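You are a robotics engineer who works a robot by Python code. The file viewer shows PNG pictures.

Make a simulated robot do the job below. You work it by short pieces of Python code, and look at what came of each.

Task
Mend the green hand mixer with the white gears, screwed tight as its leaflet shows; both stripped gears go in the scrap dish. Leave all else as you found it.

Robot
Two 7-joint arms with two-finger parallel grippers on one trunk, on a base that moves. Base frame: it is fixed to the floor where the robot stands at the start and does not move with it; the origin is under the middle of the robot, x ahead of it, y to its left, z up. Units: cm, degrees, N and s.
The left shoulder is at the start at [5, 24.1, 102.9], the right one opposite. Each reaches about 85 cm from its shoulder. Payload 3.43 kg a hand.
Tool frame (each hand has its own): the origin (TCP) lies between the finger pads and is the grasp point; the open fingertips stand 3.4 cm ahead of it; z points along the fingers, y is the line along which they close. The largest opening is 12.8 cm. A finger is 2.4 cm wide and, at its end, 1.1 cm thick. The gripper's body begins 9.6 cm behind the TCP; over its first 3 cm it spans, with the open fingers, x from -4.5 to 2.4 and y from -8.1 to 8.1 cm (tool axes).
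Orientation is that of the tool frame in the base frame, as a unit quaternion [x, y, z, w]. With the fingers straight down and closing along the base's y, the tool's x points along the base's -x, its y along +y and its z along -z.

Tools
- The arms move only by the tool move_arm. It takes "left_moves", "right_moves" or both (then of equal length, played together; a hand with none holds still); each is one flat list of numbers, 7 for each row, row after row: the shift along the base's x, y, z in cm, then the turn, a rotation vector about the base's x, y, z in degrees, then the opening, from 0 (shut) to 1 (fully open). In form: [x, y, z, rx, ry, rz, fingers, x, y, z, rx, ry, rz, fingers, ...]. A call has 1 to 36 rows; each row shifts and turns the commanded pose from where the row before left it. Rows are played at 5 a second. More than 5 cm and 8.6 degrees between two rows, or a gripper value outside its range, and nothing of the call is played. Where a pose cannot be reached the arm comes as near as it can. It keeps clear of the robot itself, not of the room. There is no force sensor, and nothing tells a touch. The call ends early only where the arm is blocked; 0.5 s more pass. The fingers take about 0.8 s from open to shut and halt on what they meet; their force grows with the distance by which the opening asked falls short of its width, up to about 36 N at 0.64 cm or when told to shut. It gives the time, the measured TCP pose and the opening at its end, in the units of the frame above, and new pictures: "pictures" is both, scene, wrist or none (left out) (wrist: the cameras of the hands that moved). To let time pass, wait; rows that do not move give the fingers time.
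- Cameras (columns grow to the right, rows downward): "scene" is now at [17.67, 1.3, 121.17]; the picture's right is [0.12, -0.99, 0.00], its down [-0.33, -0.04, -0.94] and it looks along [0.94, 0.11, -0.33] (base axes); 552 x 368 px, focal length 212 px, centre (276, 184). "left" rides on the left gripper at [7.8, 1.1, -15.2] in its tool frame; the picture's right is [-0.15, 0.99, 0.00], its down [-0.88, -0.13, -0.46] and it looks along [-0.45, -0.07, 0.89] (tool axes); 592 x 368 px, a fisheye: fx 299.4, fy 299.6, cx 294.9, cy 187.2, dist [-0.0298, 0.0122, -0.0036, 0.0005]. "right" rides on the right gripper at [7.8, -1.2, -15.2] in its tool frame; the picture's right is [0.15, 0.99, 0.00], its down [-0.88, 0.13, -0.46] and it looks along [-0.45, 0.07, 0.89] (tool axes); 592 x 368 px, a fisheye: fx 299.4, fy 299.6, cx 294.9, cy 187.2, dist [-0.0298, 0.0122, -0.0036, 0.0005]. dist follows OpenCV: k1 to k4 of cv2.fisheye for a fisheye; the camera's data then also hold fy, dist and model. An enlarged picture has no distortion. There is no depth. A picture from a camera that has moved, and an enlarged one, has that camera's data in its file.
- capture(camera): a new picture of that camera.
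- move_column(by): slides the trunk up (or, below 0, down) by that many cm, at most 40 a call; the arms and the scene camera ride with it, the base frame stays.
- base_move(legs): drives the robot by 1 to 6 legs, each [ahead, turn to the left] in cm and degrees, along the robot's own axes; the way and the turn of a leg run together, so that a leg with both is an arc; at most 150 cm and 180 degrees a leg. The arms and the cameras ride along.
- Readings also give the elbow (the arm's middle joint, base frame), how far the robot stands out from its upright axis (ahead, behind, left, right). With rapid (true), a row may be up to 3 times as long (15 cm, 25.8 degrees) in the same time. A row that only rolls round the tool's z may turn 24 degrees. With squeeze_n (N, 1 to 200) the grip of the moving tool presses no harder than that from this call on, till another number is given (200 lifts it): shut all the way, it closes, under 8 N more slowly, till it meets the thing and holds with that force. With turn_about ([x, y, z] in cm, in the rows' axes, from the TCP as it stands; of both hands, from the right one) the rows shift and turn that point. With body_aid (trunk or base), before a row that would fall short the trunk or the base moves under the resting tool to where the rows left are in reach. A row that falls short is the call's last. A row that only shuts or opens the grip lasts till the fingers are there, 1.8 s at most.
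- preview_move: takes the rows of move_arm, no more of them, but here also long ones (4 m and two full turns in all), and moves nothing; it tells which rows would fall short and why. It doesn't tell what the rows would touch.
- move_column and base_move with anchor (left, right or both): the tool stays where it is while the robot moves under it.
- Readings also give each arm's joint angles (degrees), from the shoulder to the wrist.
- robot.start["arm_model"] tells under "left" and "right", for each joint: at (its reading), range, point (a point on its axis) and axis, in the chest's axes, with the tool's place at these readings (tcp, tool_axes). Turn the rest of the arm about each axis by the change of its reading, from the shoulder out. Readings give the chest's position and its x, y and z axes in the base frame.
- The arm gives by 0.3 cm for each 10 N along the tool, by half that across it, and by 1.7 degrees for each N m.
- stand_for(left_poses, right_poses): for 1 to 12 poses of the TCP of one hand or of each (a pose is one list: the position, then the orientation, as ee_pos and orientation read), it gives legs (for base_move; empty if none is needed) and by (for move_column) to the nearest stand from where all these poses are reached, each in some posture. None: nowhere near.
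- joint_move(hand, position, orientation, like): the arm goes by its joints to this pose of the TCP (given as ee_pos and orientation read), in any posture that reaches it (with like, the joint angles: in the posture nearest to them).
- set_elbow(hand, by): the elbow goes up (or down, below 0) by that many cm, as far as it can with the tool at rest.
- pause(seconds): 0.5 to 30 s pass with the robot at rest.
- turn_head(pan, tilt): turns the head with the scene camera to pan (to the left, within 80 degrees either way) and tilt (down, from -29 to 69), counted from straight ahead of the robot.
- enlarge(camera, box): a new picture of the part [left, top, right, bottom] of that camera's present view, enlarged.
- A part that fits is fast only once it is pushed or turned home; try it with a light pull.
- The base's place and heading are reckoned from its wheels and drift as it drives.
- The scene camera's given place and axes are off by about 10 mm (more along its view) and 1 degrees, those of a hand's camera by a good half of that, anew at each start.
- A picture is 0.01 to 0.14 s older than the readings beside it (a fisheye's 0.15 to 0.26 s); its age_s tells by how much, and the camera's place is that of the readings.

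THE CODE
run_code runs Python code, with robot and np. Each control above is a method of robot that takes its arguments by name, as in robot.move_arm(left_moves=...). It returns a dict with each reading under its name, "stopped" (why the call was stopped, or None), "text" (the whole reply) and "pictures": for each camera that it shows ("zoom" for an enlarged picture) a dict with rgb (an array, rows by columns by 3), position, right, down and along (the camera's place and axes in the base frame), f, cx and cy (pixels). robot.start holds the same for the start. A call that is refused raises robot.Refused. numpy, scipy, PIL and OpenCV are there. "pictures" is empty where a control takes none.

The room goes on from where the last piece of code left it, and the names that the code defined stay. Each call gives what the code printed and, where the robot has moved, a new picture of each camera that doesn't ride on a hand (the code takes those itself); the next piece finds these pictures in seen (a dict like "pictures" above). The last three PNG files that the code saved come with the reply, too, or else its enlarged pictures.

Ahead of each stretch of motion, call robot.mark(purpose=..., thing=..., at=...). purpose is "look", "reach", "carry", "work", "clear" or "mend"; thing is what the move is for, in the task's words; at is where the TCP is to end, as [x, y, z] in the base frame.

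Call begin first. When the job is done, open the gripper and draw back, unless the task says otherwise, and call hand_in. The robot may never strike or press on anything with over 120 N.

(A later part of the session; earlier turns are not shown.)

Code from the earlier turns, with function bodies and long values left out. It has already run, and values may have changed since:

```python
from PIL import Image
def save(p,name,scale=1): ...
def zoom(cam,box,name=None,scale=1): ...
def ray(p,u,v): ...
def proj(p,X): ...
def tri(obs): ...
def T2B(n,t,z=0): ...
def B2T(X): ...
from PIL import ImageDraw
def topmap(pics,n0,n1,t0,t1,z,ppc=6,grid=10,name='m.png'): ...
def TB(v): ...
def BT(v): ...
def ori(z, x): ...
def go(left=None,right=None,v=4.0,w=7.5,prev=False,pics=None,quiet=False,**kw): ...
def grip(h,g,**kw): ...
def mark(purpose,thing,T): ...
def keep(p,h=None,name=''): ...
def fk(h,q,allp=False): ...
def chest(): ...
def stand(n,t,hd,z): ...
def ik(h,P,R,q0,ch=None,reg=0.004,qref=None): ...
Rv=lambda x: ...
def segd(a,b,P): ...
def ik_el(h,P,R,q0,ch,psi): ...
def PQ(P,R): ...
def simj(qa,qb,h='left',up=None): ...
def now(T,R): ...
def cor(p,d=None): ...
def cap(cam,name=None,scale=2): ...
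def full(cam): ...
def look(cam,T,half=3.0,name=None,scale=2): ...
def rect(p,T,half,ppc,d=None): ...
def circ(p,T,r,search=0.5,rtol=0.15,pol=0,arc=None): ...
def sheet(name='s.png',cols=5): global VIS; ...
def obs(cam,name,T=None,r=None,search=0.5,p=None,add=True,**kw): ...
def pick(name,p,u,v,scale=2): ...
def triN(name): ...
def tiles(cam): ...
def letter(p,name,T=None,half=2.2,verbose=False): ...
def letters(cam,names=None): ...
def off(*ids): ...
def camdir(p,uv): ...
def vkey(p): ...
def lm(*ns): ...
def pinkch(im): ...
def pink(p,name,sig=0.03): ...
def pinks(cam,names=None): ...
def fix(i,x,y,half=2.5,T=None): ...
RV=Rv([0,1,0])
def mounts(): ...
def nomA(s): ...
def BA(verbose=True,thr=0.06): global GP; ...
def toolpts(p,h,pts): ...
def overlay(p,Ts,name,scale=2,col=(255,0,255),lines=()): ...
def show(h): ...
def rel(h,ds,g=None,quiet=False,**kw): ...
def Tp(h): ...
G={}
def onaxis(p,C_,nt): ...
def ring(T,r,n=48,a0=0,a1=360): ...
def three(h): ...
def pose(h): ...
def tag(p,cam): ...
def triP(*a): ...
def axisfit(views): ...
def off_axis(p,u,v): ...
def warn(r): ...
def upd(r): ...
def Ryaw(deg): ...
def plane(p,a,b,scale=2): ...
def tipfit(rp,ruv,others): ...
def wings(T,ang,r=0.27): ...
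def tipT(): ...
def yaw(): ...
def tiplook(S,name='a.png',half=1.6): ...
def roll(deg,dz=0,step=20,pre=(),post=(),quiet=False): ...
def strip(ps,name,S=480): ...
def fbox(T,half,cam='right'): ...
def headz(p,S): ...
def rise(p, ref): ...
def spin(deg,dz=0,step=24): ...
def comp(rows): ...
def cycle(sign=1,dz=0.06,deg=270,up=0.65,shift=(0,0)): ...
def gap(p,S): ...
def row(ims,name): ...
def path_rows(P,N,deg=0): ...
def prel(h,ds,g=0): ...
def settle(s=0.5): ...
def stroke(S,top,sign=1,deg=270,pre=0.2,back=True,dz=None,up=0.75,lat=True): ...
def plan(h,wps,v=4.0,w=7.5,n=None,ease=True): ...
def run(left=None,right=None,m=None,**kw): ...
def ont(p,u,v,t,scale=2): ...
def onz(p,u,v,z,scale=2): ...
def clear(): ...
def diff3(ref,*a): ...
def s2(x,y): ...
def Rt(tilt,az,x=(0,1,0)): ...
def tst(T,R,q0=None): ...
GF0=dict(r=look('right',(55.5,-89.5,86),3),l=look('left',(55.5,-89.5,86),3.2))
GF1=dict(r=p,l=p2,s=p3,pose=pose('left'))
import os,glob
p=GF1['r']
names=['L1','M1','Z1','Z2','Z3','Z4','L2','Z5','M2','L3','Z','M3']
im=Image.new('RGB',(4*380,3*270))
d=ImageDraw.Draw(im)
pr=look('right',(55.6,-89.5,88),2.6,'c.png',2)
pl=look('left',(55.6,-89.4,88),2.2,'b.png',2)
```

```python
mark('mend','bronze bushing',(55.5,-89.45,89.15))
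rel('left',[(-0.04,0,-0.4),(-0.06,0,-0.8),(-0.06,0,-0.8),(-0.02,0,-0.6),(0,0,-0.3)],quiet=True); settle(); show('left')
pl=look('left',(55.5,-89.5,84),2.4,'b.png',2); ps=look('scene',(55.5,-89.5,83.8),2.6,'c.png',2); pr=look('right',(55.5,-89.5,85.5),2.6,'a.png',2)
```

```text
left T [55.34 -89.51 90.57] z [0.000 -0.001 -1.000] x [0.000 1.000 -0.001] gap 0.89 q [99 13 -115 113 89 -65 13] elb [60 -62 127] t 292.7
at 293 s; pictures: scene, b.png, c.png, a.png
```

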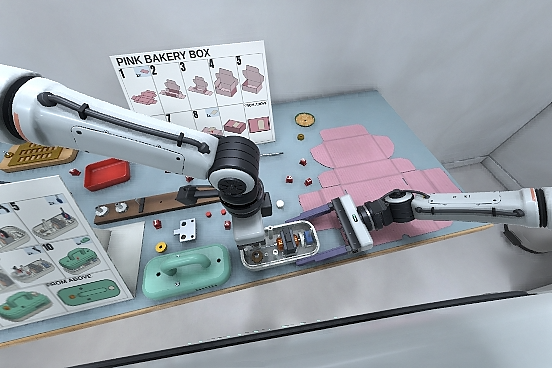

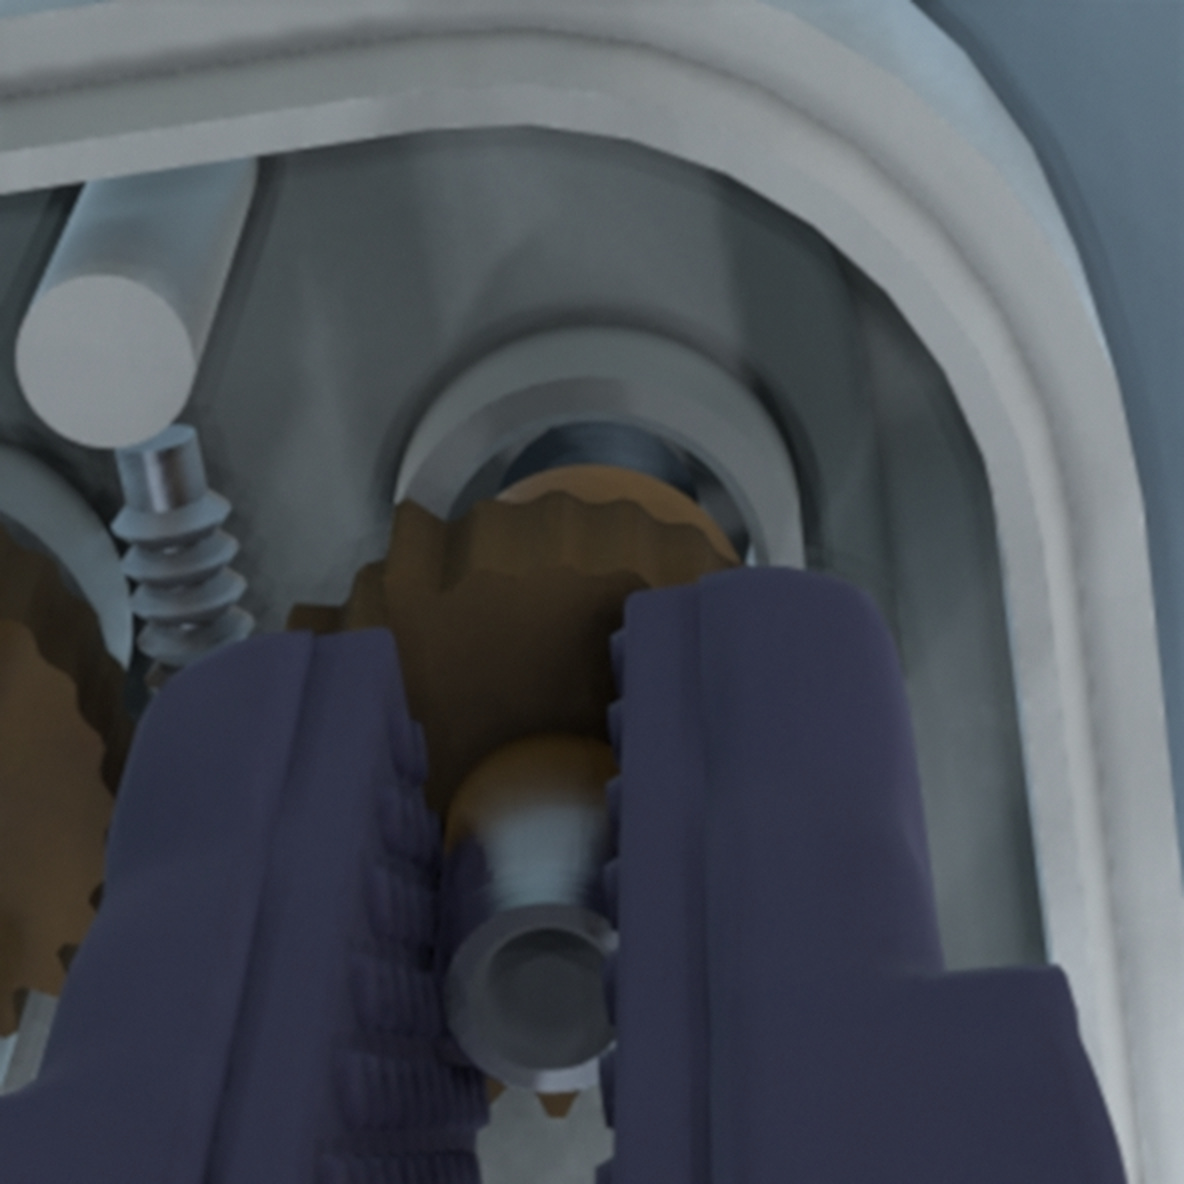

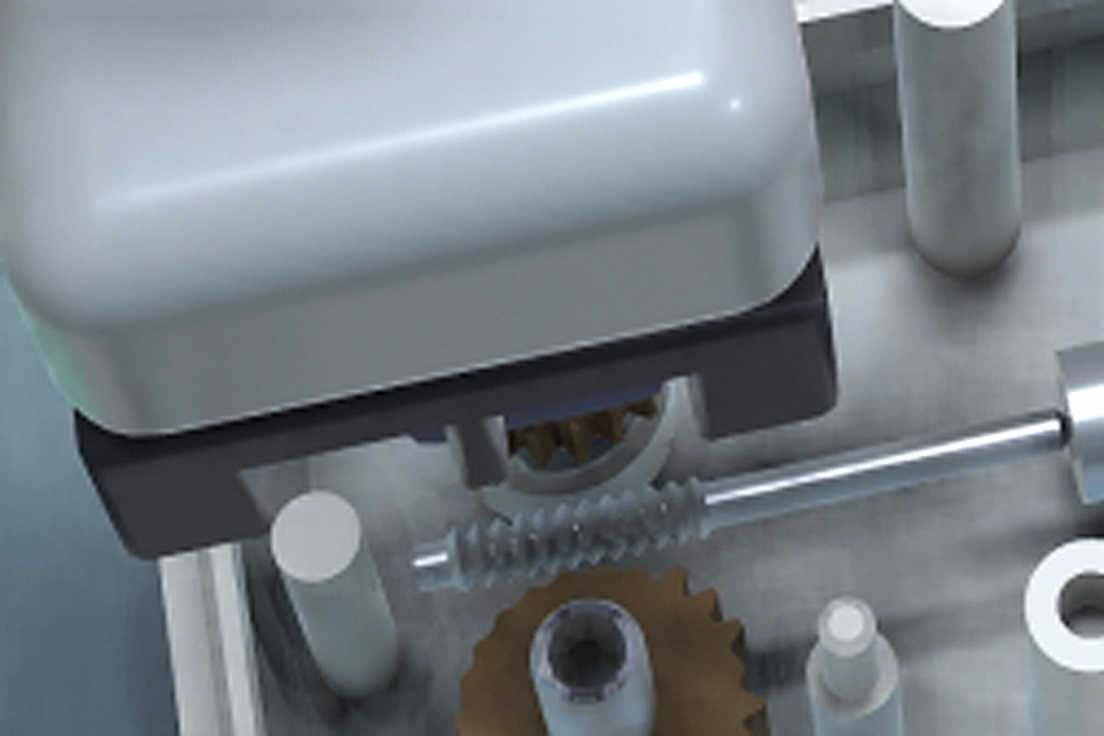

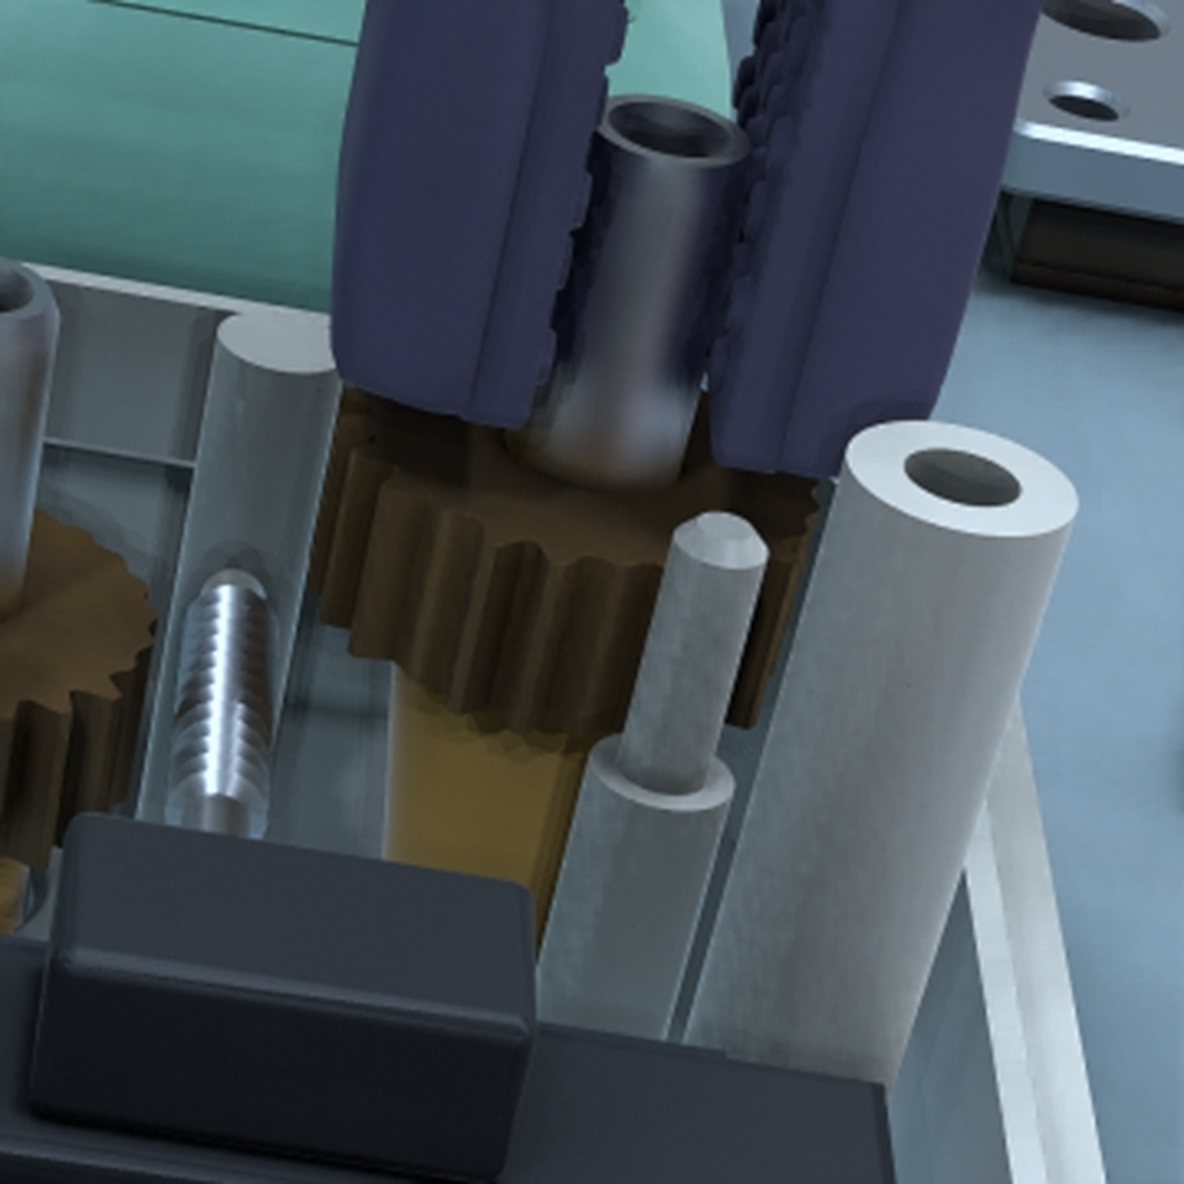

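```python
rel('left',[(0.03,0.07,-0.1),(0,0,-0.25),(0,0,-0.25),(0.06,0,-0.2),(0.06,0,-0.2)],quiet=True); settle(); show('left')
pl=look('left',(55.5,-89.5,84),2.4,'b.png',2); pr=look('right',(55.5,-89.5,85.5),2.6,'a.png',2)
```

```text
left T [55.51 -89.33 89.60] z [0.000 -0.001 -1.000] x [0.001 1.000 -0.001] gap 0.89 q [98 13 -116 113 88 -65 13] elb [60 -62 126] t 294.8
at 295 s; pictures: scene, b.png, a.png
```

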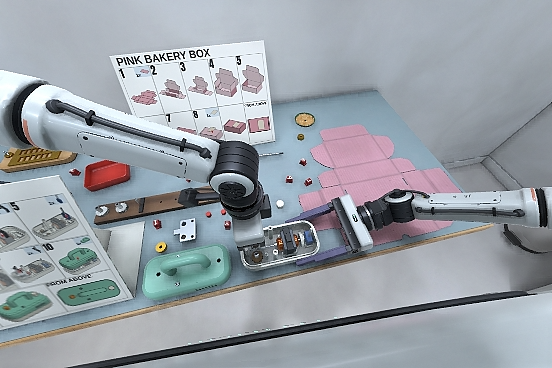

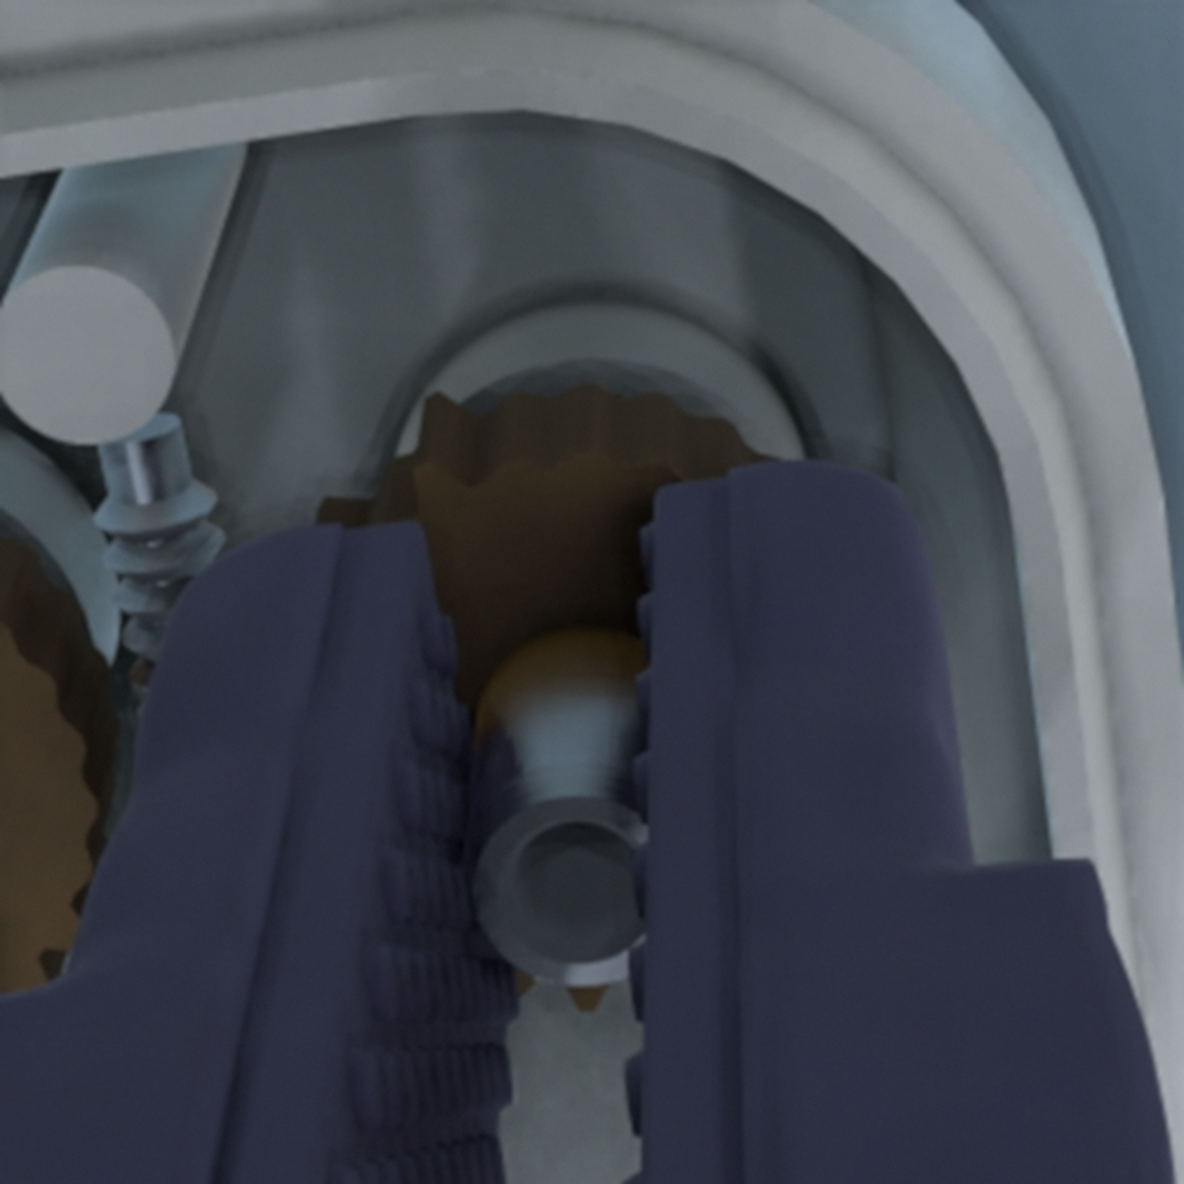

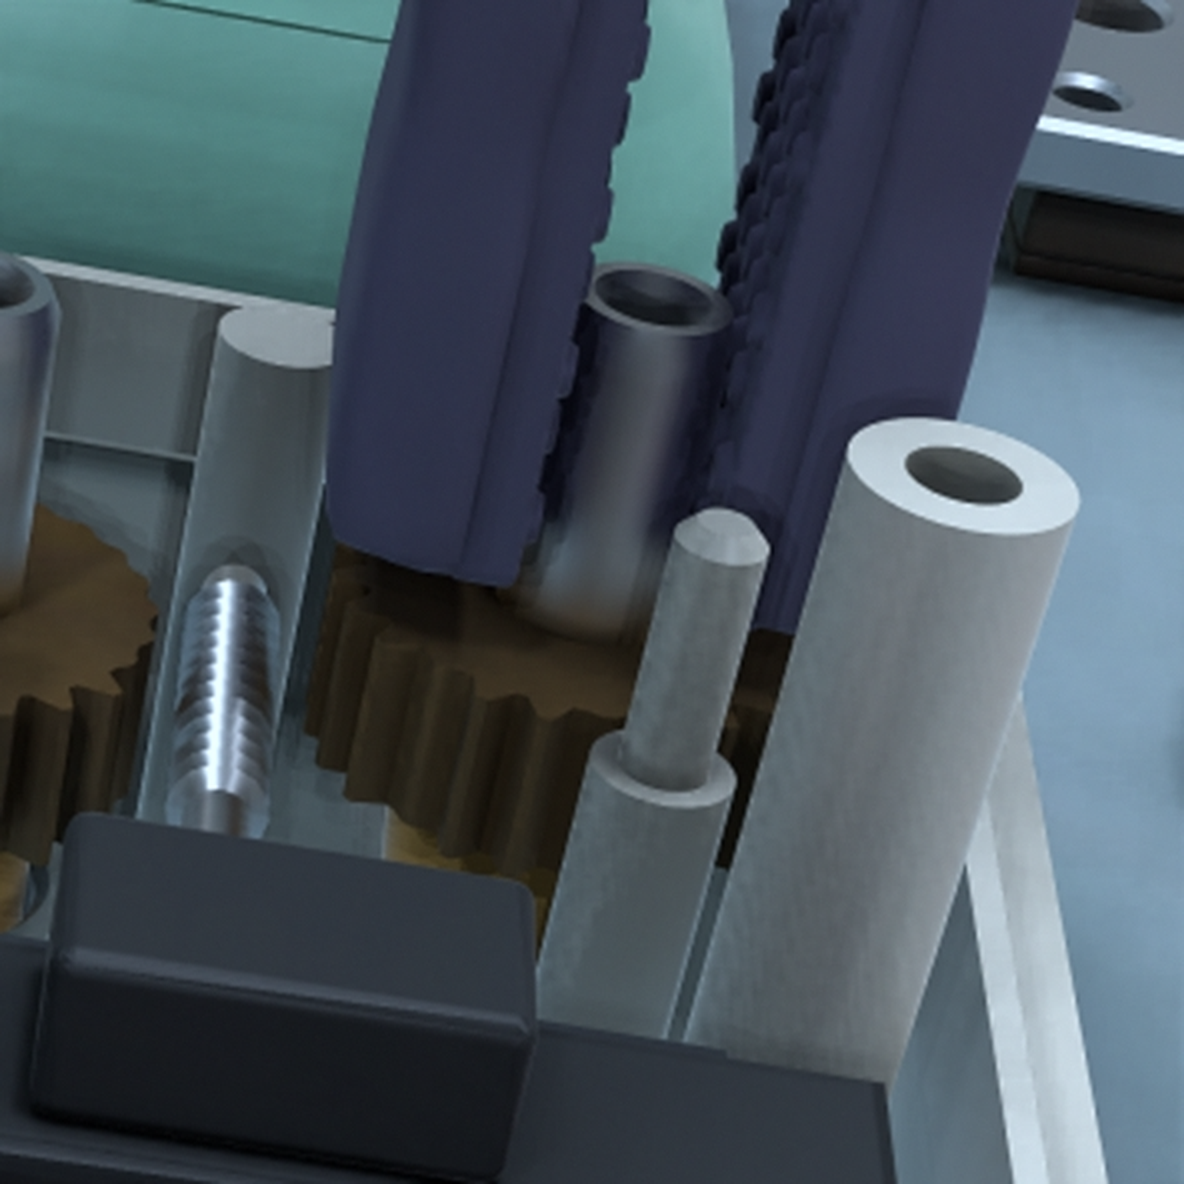

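```python
rel('left',[(0.02,-0.06,-0.25),(0,-0.02,-0.25)],quiet=True); settle(); show('left')
pl=look('left',(55.5,-89.5,85),3.0,'b.png',2); pr=look('right',(55.5,-89.5,85.5),2.6,'a.png',2)
VIS=[]
zt=Tp('left')[2]-2.15
obs('left','top',(55.53,-89.5,zt),0.335,0.2,p=pl,add=False)
obs('left','bossfoot',(55.5,-89.5,82.45),1.15,0.2,p=pl,add=False,arc=(130,230),rtol=0.03)
obs('left','tabpost',(53.64,-87.3,86.05),0.42,0.3,p=pl,add=False)
obs('left','pf',add=False); obs('left','pn',add=False)
obs('left','spn',(51.78,-89.55,86.95),0.335,0.2,add=False)
obs('right','pf',add=False); obs('right','top',(55.53,-89.5,zt),0.44,0.25,add=False);obs('right','spn',(51.78,-89.55,86.95),0.44,0.25,add=False)
sheet('c.png')
```

```text
left T [55.58 -89.45 89.13] z [0.000 -0.001 -1.000] x [0.001 1.000 -0.001] gap 0.89 q [97 12 -116 112 87 -64 13] elb [59 -62 126] t 296.3
181 left top [ 55.55 -89.6   86.98] r 0.326 s 2.16
181 left bossfoot [ 55.49 -89.61  82.45] r 1.113 s 3.11
181 left tabpost [ 53.65 -87.32  86.05] r 0.401 s 4.52
181 left pf [ 56.07 -93.96  88.69] r 0.464 s 0.89
181 left pn [ 50.28 -93.5   88.69] r -0.0 s 6.18
181 left spn [ 51.78 -89.59  86.95] r 0.336 s 6.28
181 right pf [ 56.59 -93.91  88.69] r 0.547 s 6.13
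181 right top [ 55.67 -89.76  86.98] r 0.38 s 2.67
181 right spn [ 51.92 -89.69  86.95] r 0.385 s 2.69
at 297 s; pictures: scene, b.png, a.png, c.png
```

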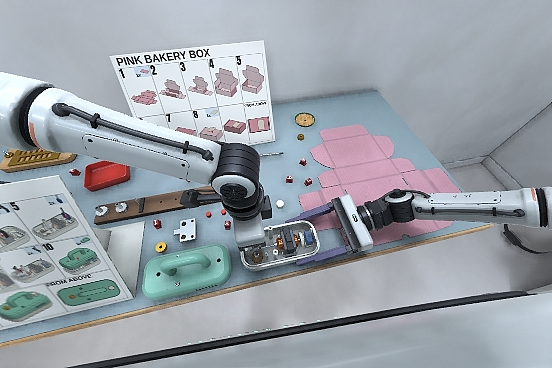

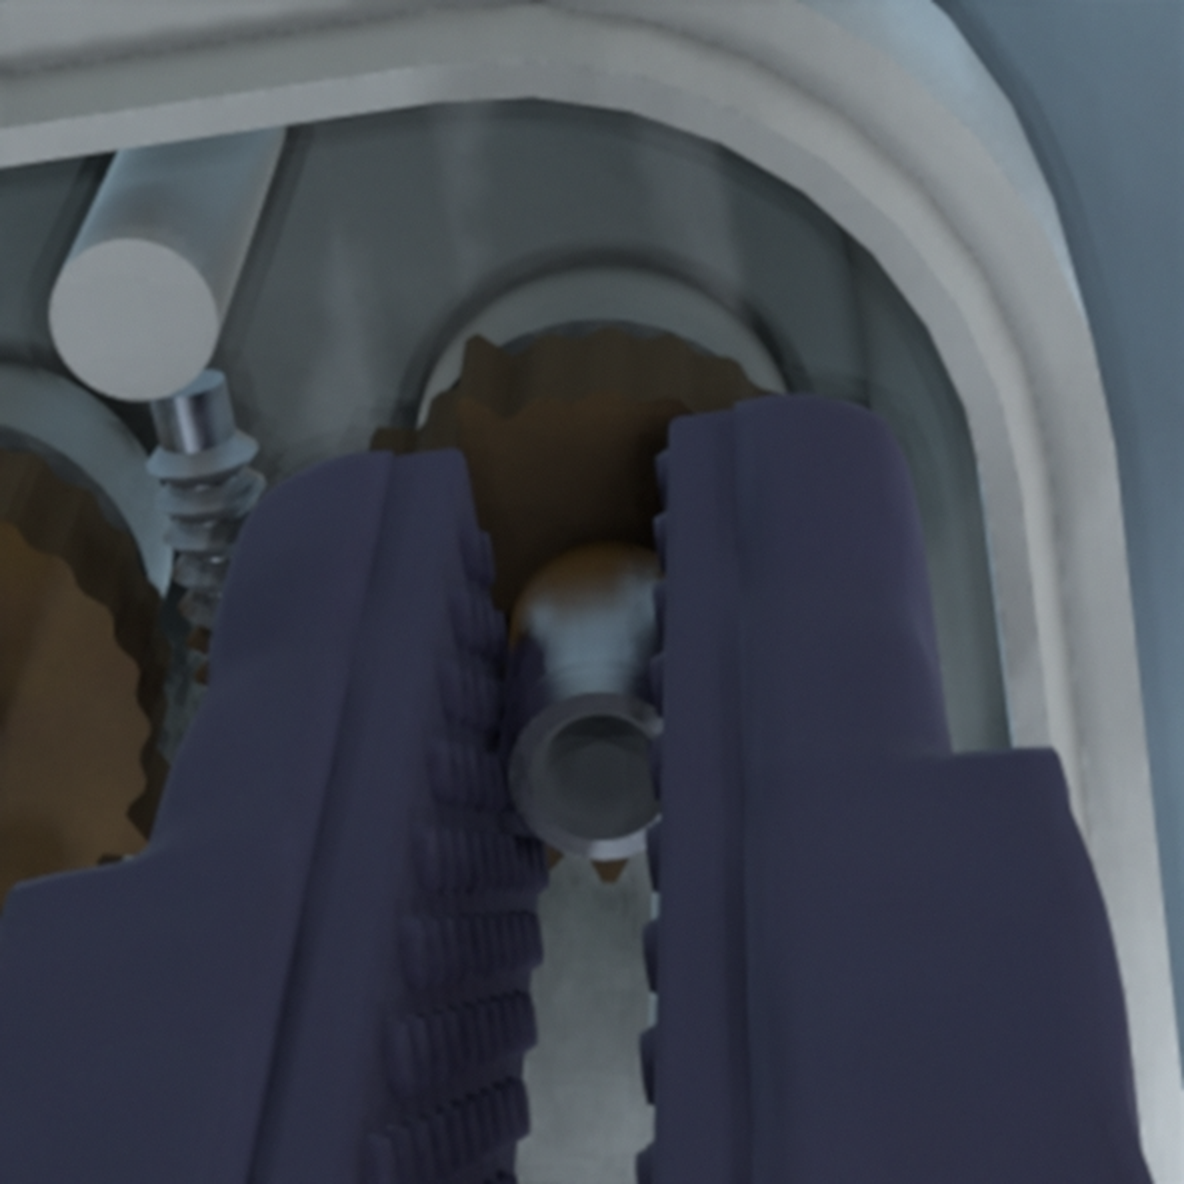

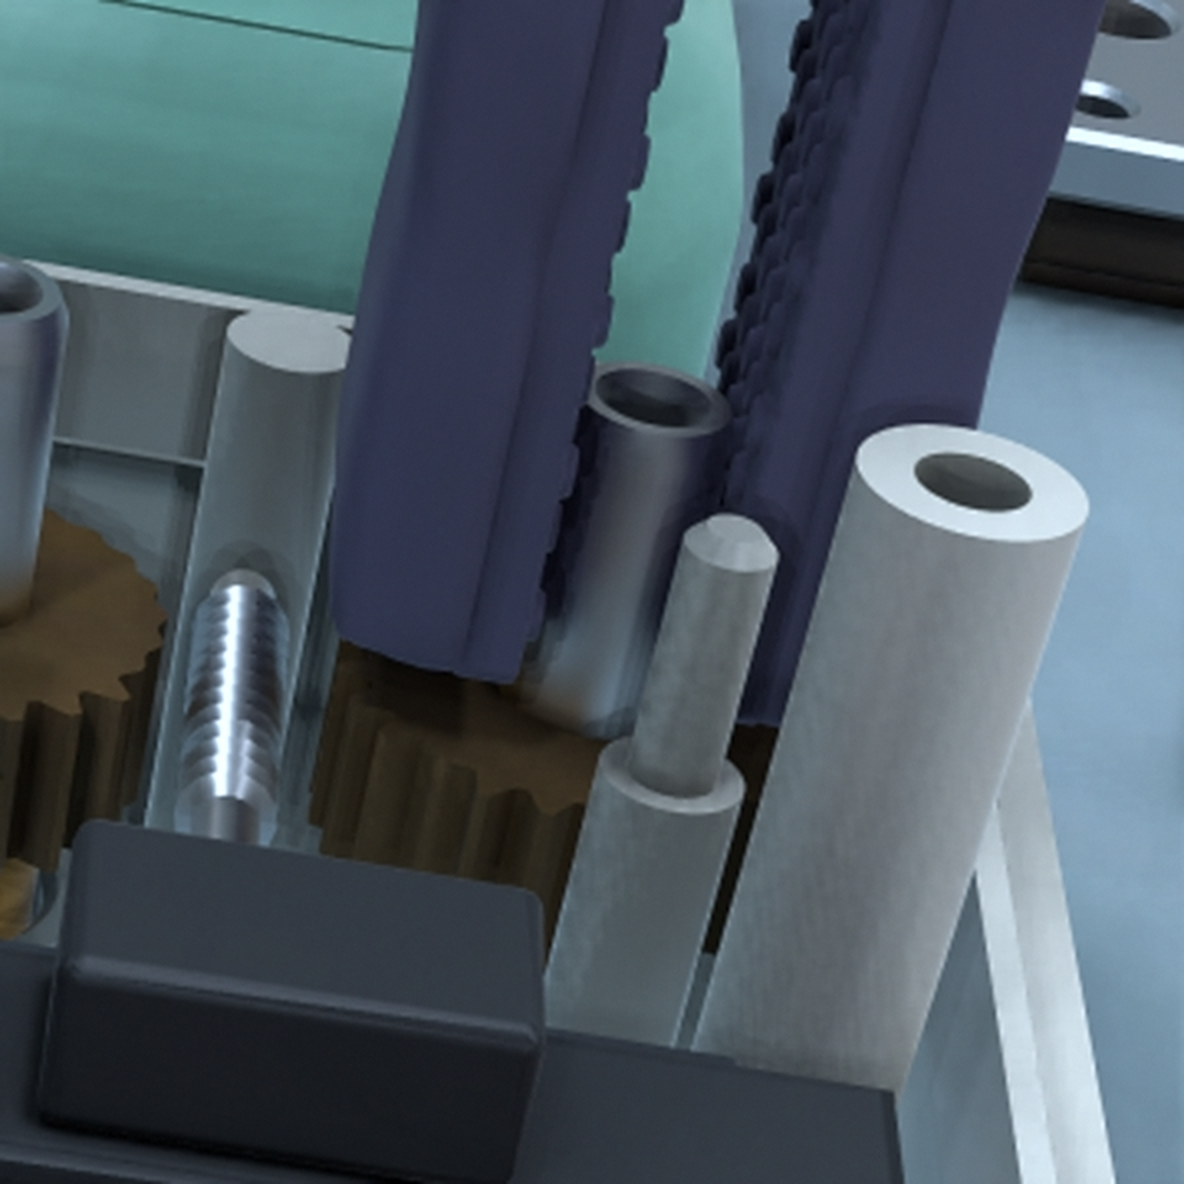

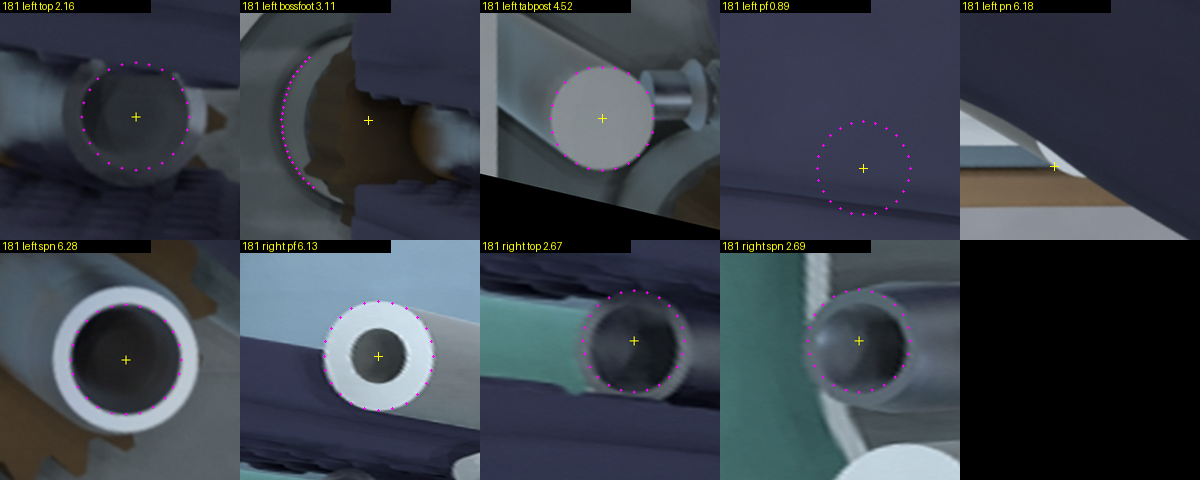

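```python
mark('mend','stripped gear',(55.5,-89.45,90.8))
ab=[float(x) for x in TB((-0.03,-0.15,0))]
rel('left',[(-0.07,0,0),(0,0,0.1,0,0,16),(0,0,0.12,0,0,-16),(0,0,0.12,0,0,-16),(0,0,0.12,0,0,16),(0,0,0.12,0,0,16),(0,0,0.14,0,0,-16)],quiet=True,rapid=True,turn_about=ab); settle(); show('left')
pl=look('left',(55.5,-89.5,85),3.0,'b.png',2); pr=look('right',(55.5,-89.5,85.5),2.6,'a.png',2)
```

```text
left T [55.47 -89.44 89.79] z [-0.004 0.003 -1.000] x [0.003 1.000 0.003] gap 0.89 q [100 12 -116 113 90 -65 12] elb [60 -63 126] t 299.7
at 300 s; pictures: scene, b.png, a.png
```

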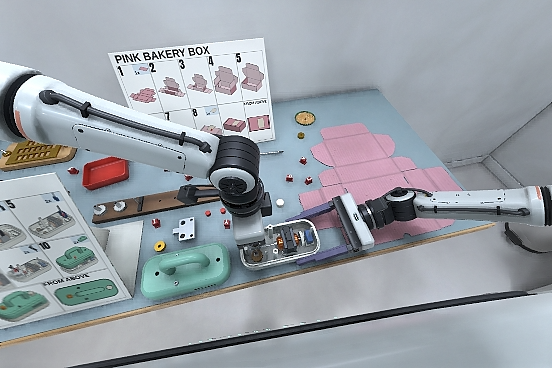

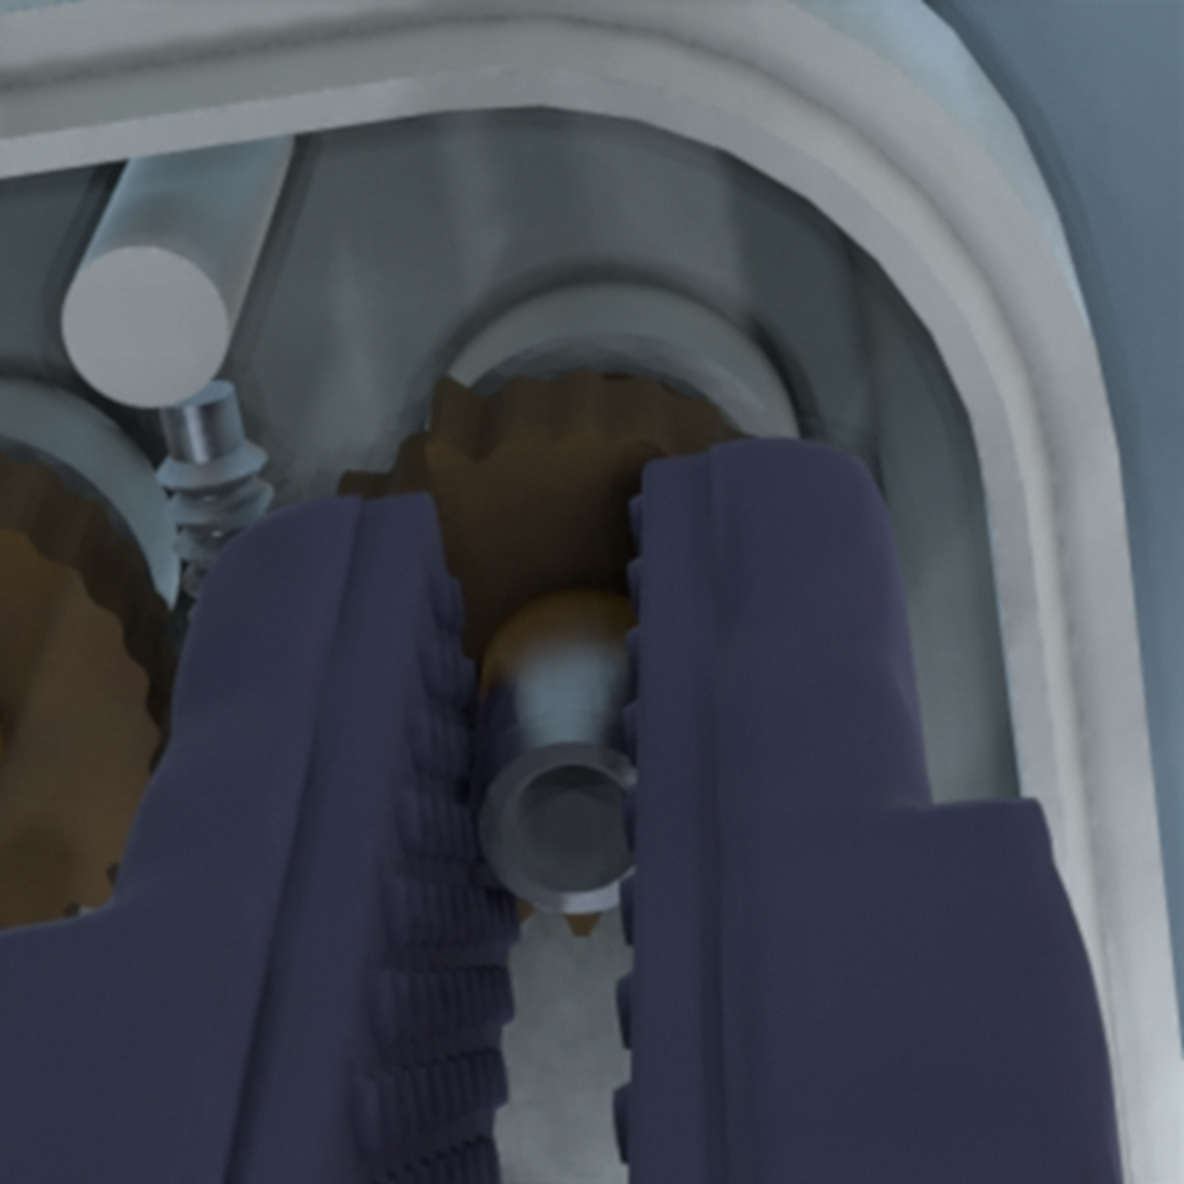

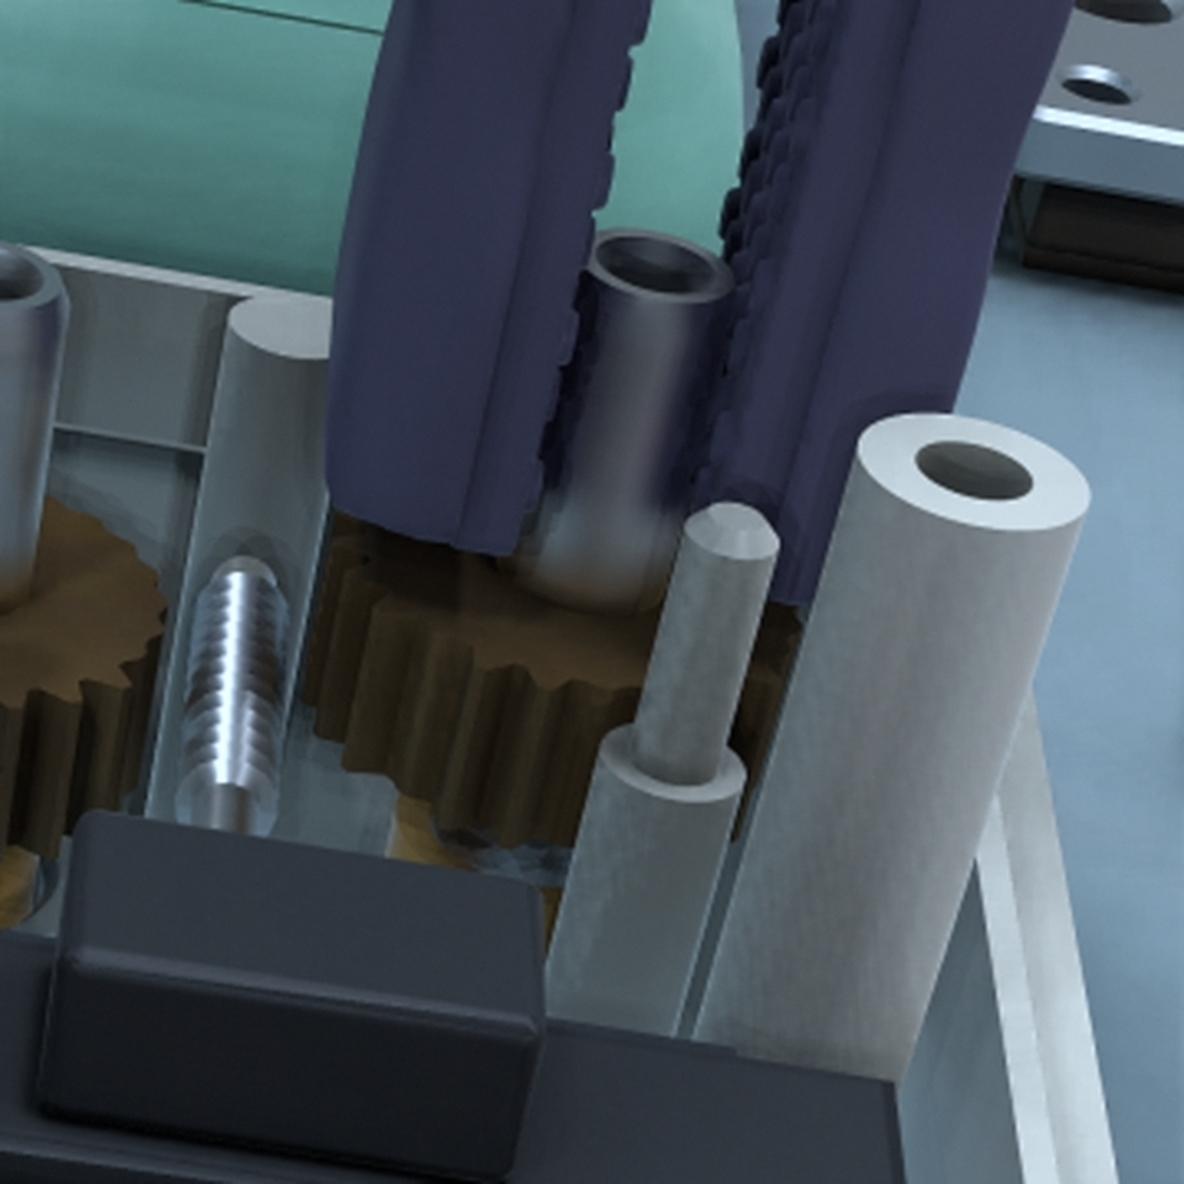

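```python
rel('left',[(0.04,0,0.15),(0,0,0.2),(0,0,0.2),(0,0,0.25),(0,0,0.3),(0,0,0.4)],quiet=True); settle(); show('left')
pl=look('left',(55.5,-89.5,85),3.0,'b.png',2); pr=look('right',(55.5,-89.5,85.5),2.6,'a.png',2)
```

```text
left T [55.52 -89.47 91.30] z [-0.004 0.003 -1.000] x [0.003 1.000 0.003] gap 0.89 q [101 13 -114 114 92 -66 12] elb [59 -62 127] t 302.0
at 302 s; pictures: scene, b.png, a.png
```

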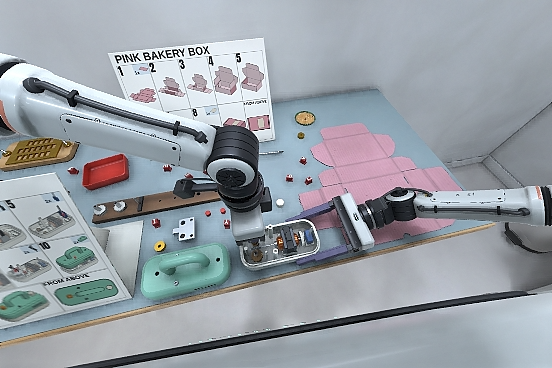

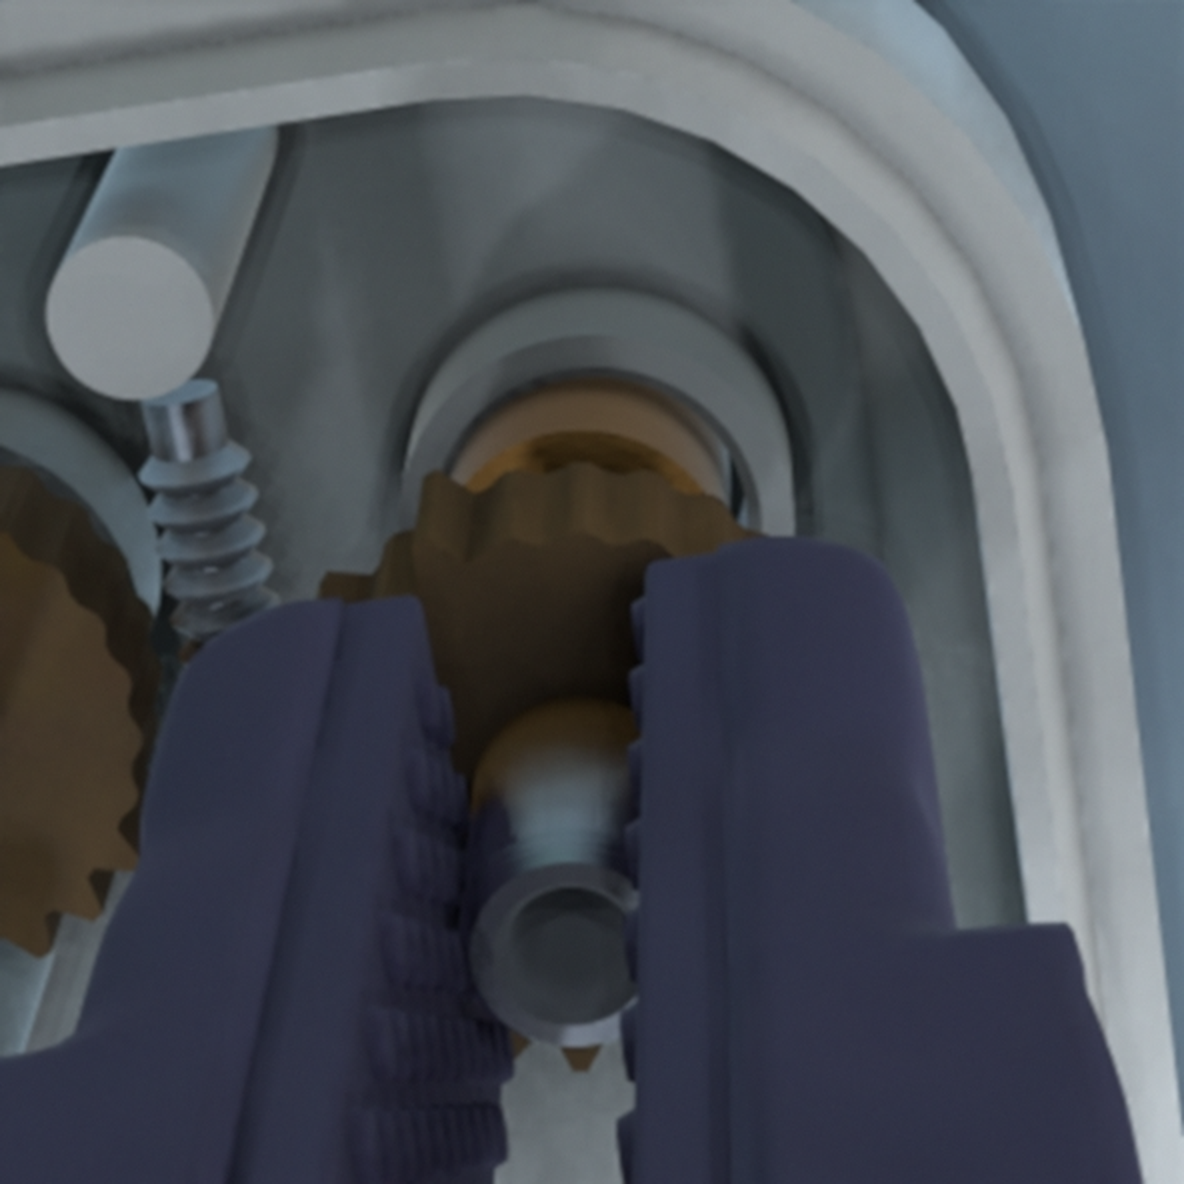

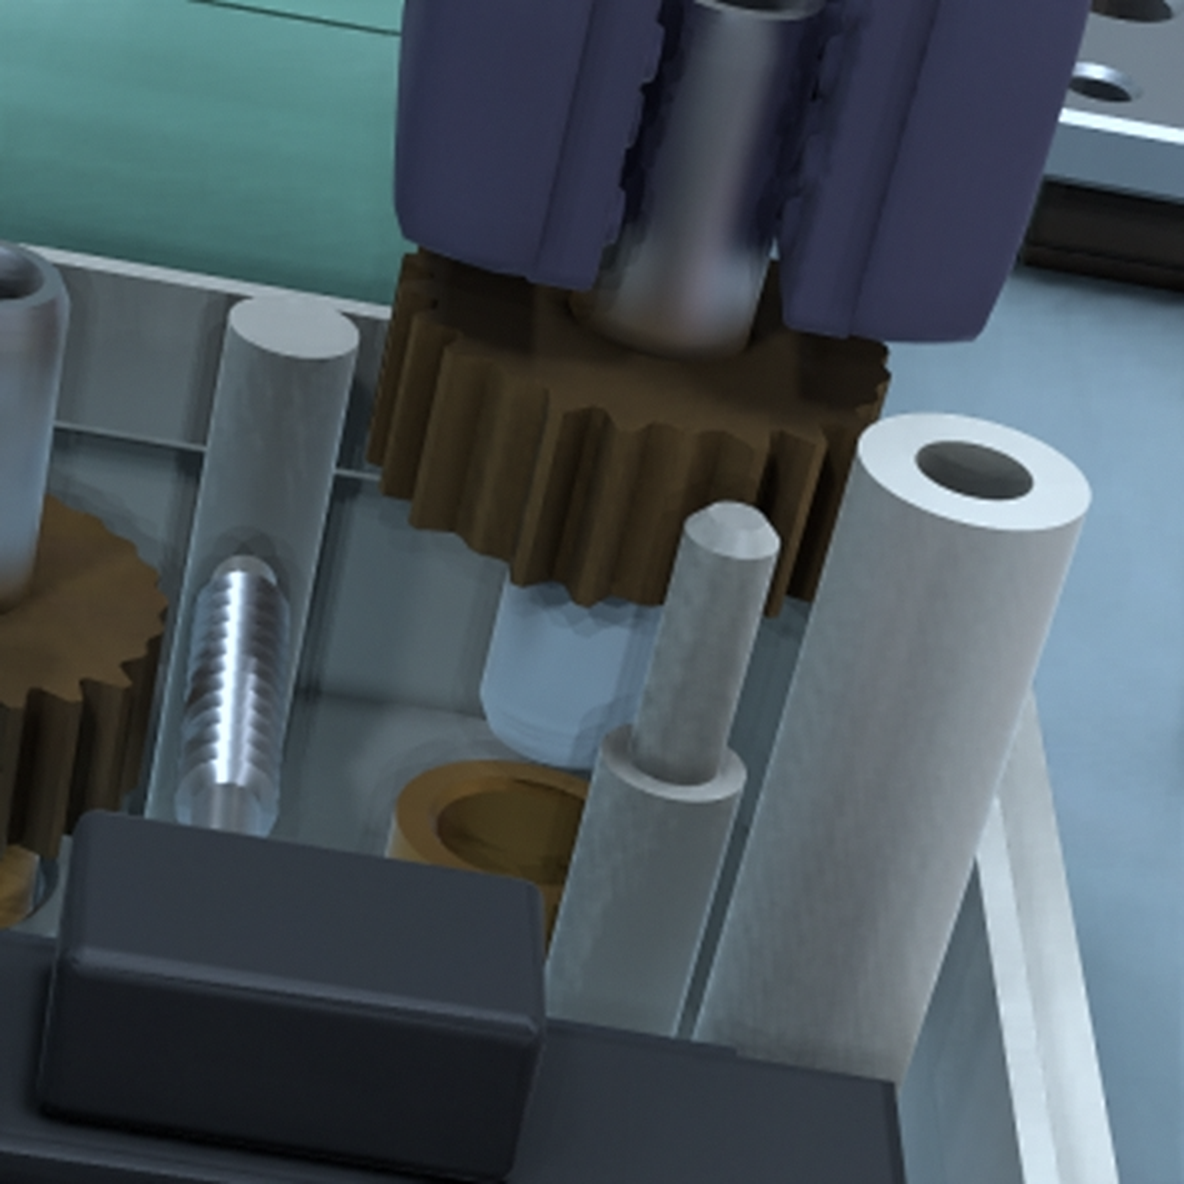

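```python
print('tip',ont(pr,565,735,-89.6), 'bush top',ont(pr,520,828,-89.58))
Rd=Rt(10,15); zd_=BT(Rd.as_matrix()[:,2])
T1=np.array([87.3,-50.9,82.6])-zd_*6.45
run(left=[(TB((55.7,-89.3,94.3)),RV,None,2.5),(TB((61,-85,96)),RV,None),(TB((78,-64,95.5)),Rt(6,15),None),(TB(T1+(-0.8,-1.2,4.0)),Rd,None),(TB(T1+(0,0,1.2)),Rd,None,2.2),(TB(T1),Rd,None,1.2)],m=('carry','stripped gear',T1))
print(clear())
pl=look('left',(87.3,-50,83),6,'b.png',2); ps=look('scene',(87.3,-50,84),7,'a.png',2); ps2=look('scene',(54.5,-89.5,84.5),4,'c.png',2)
```

```text
tip [ 55.6  -89.6   84.81] bush top [ 55.47 -89.58  84.15]
17 rows every row is in reach
left T [86.23 -51.15 88.95] z [0.173 0.044 -0.984] x [-0.003 0.999 0.044] gap 0.89 q [91 43 -114 56 99 -62 -74] elb [54 -47 122] t 306.4
8.2
at 307 s; pictures: scene, b.png, a.png, c.png
```

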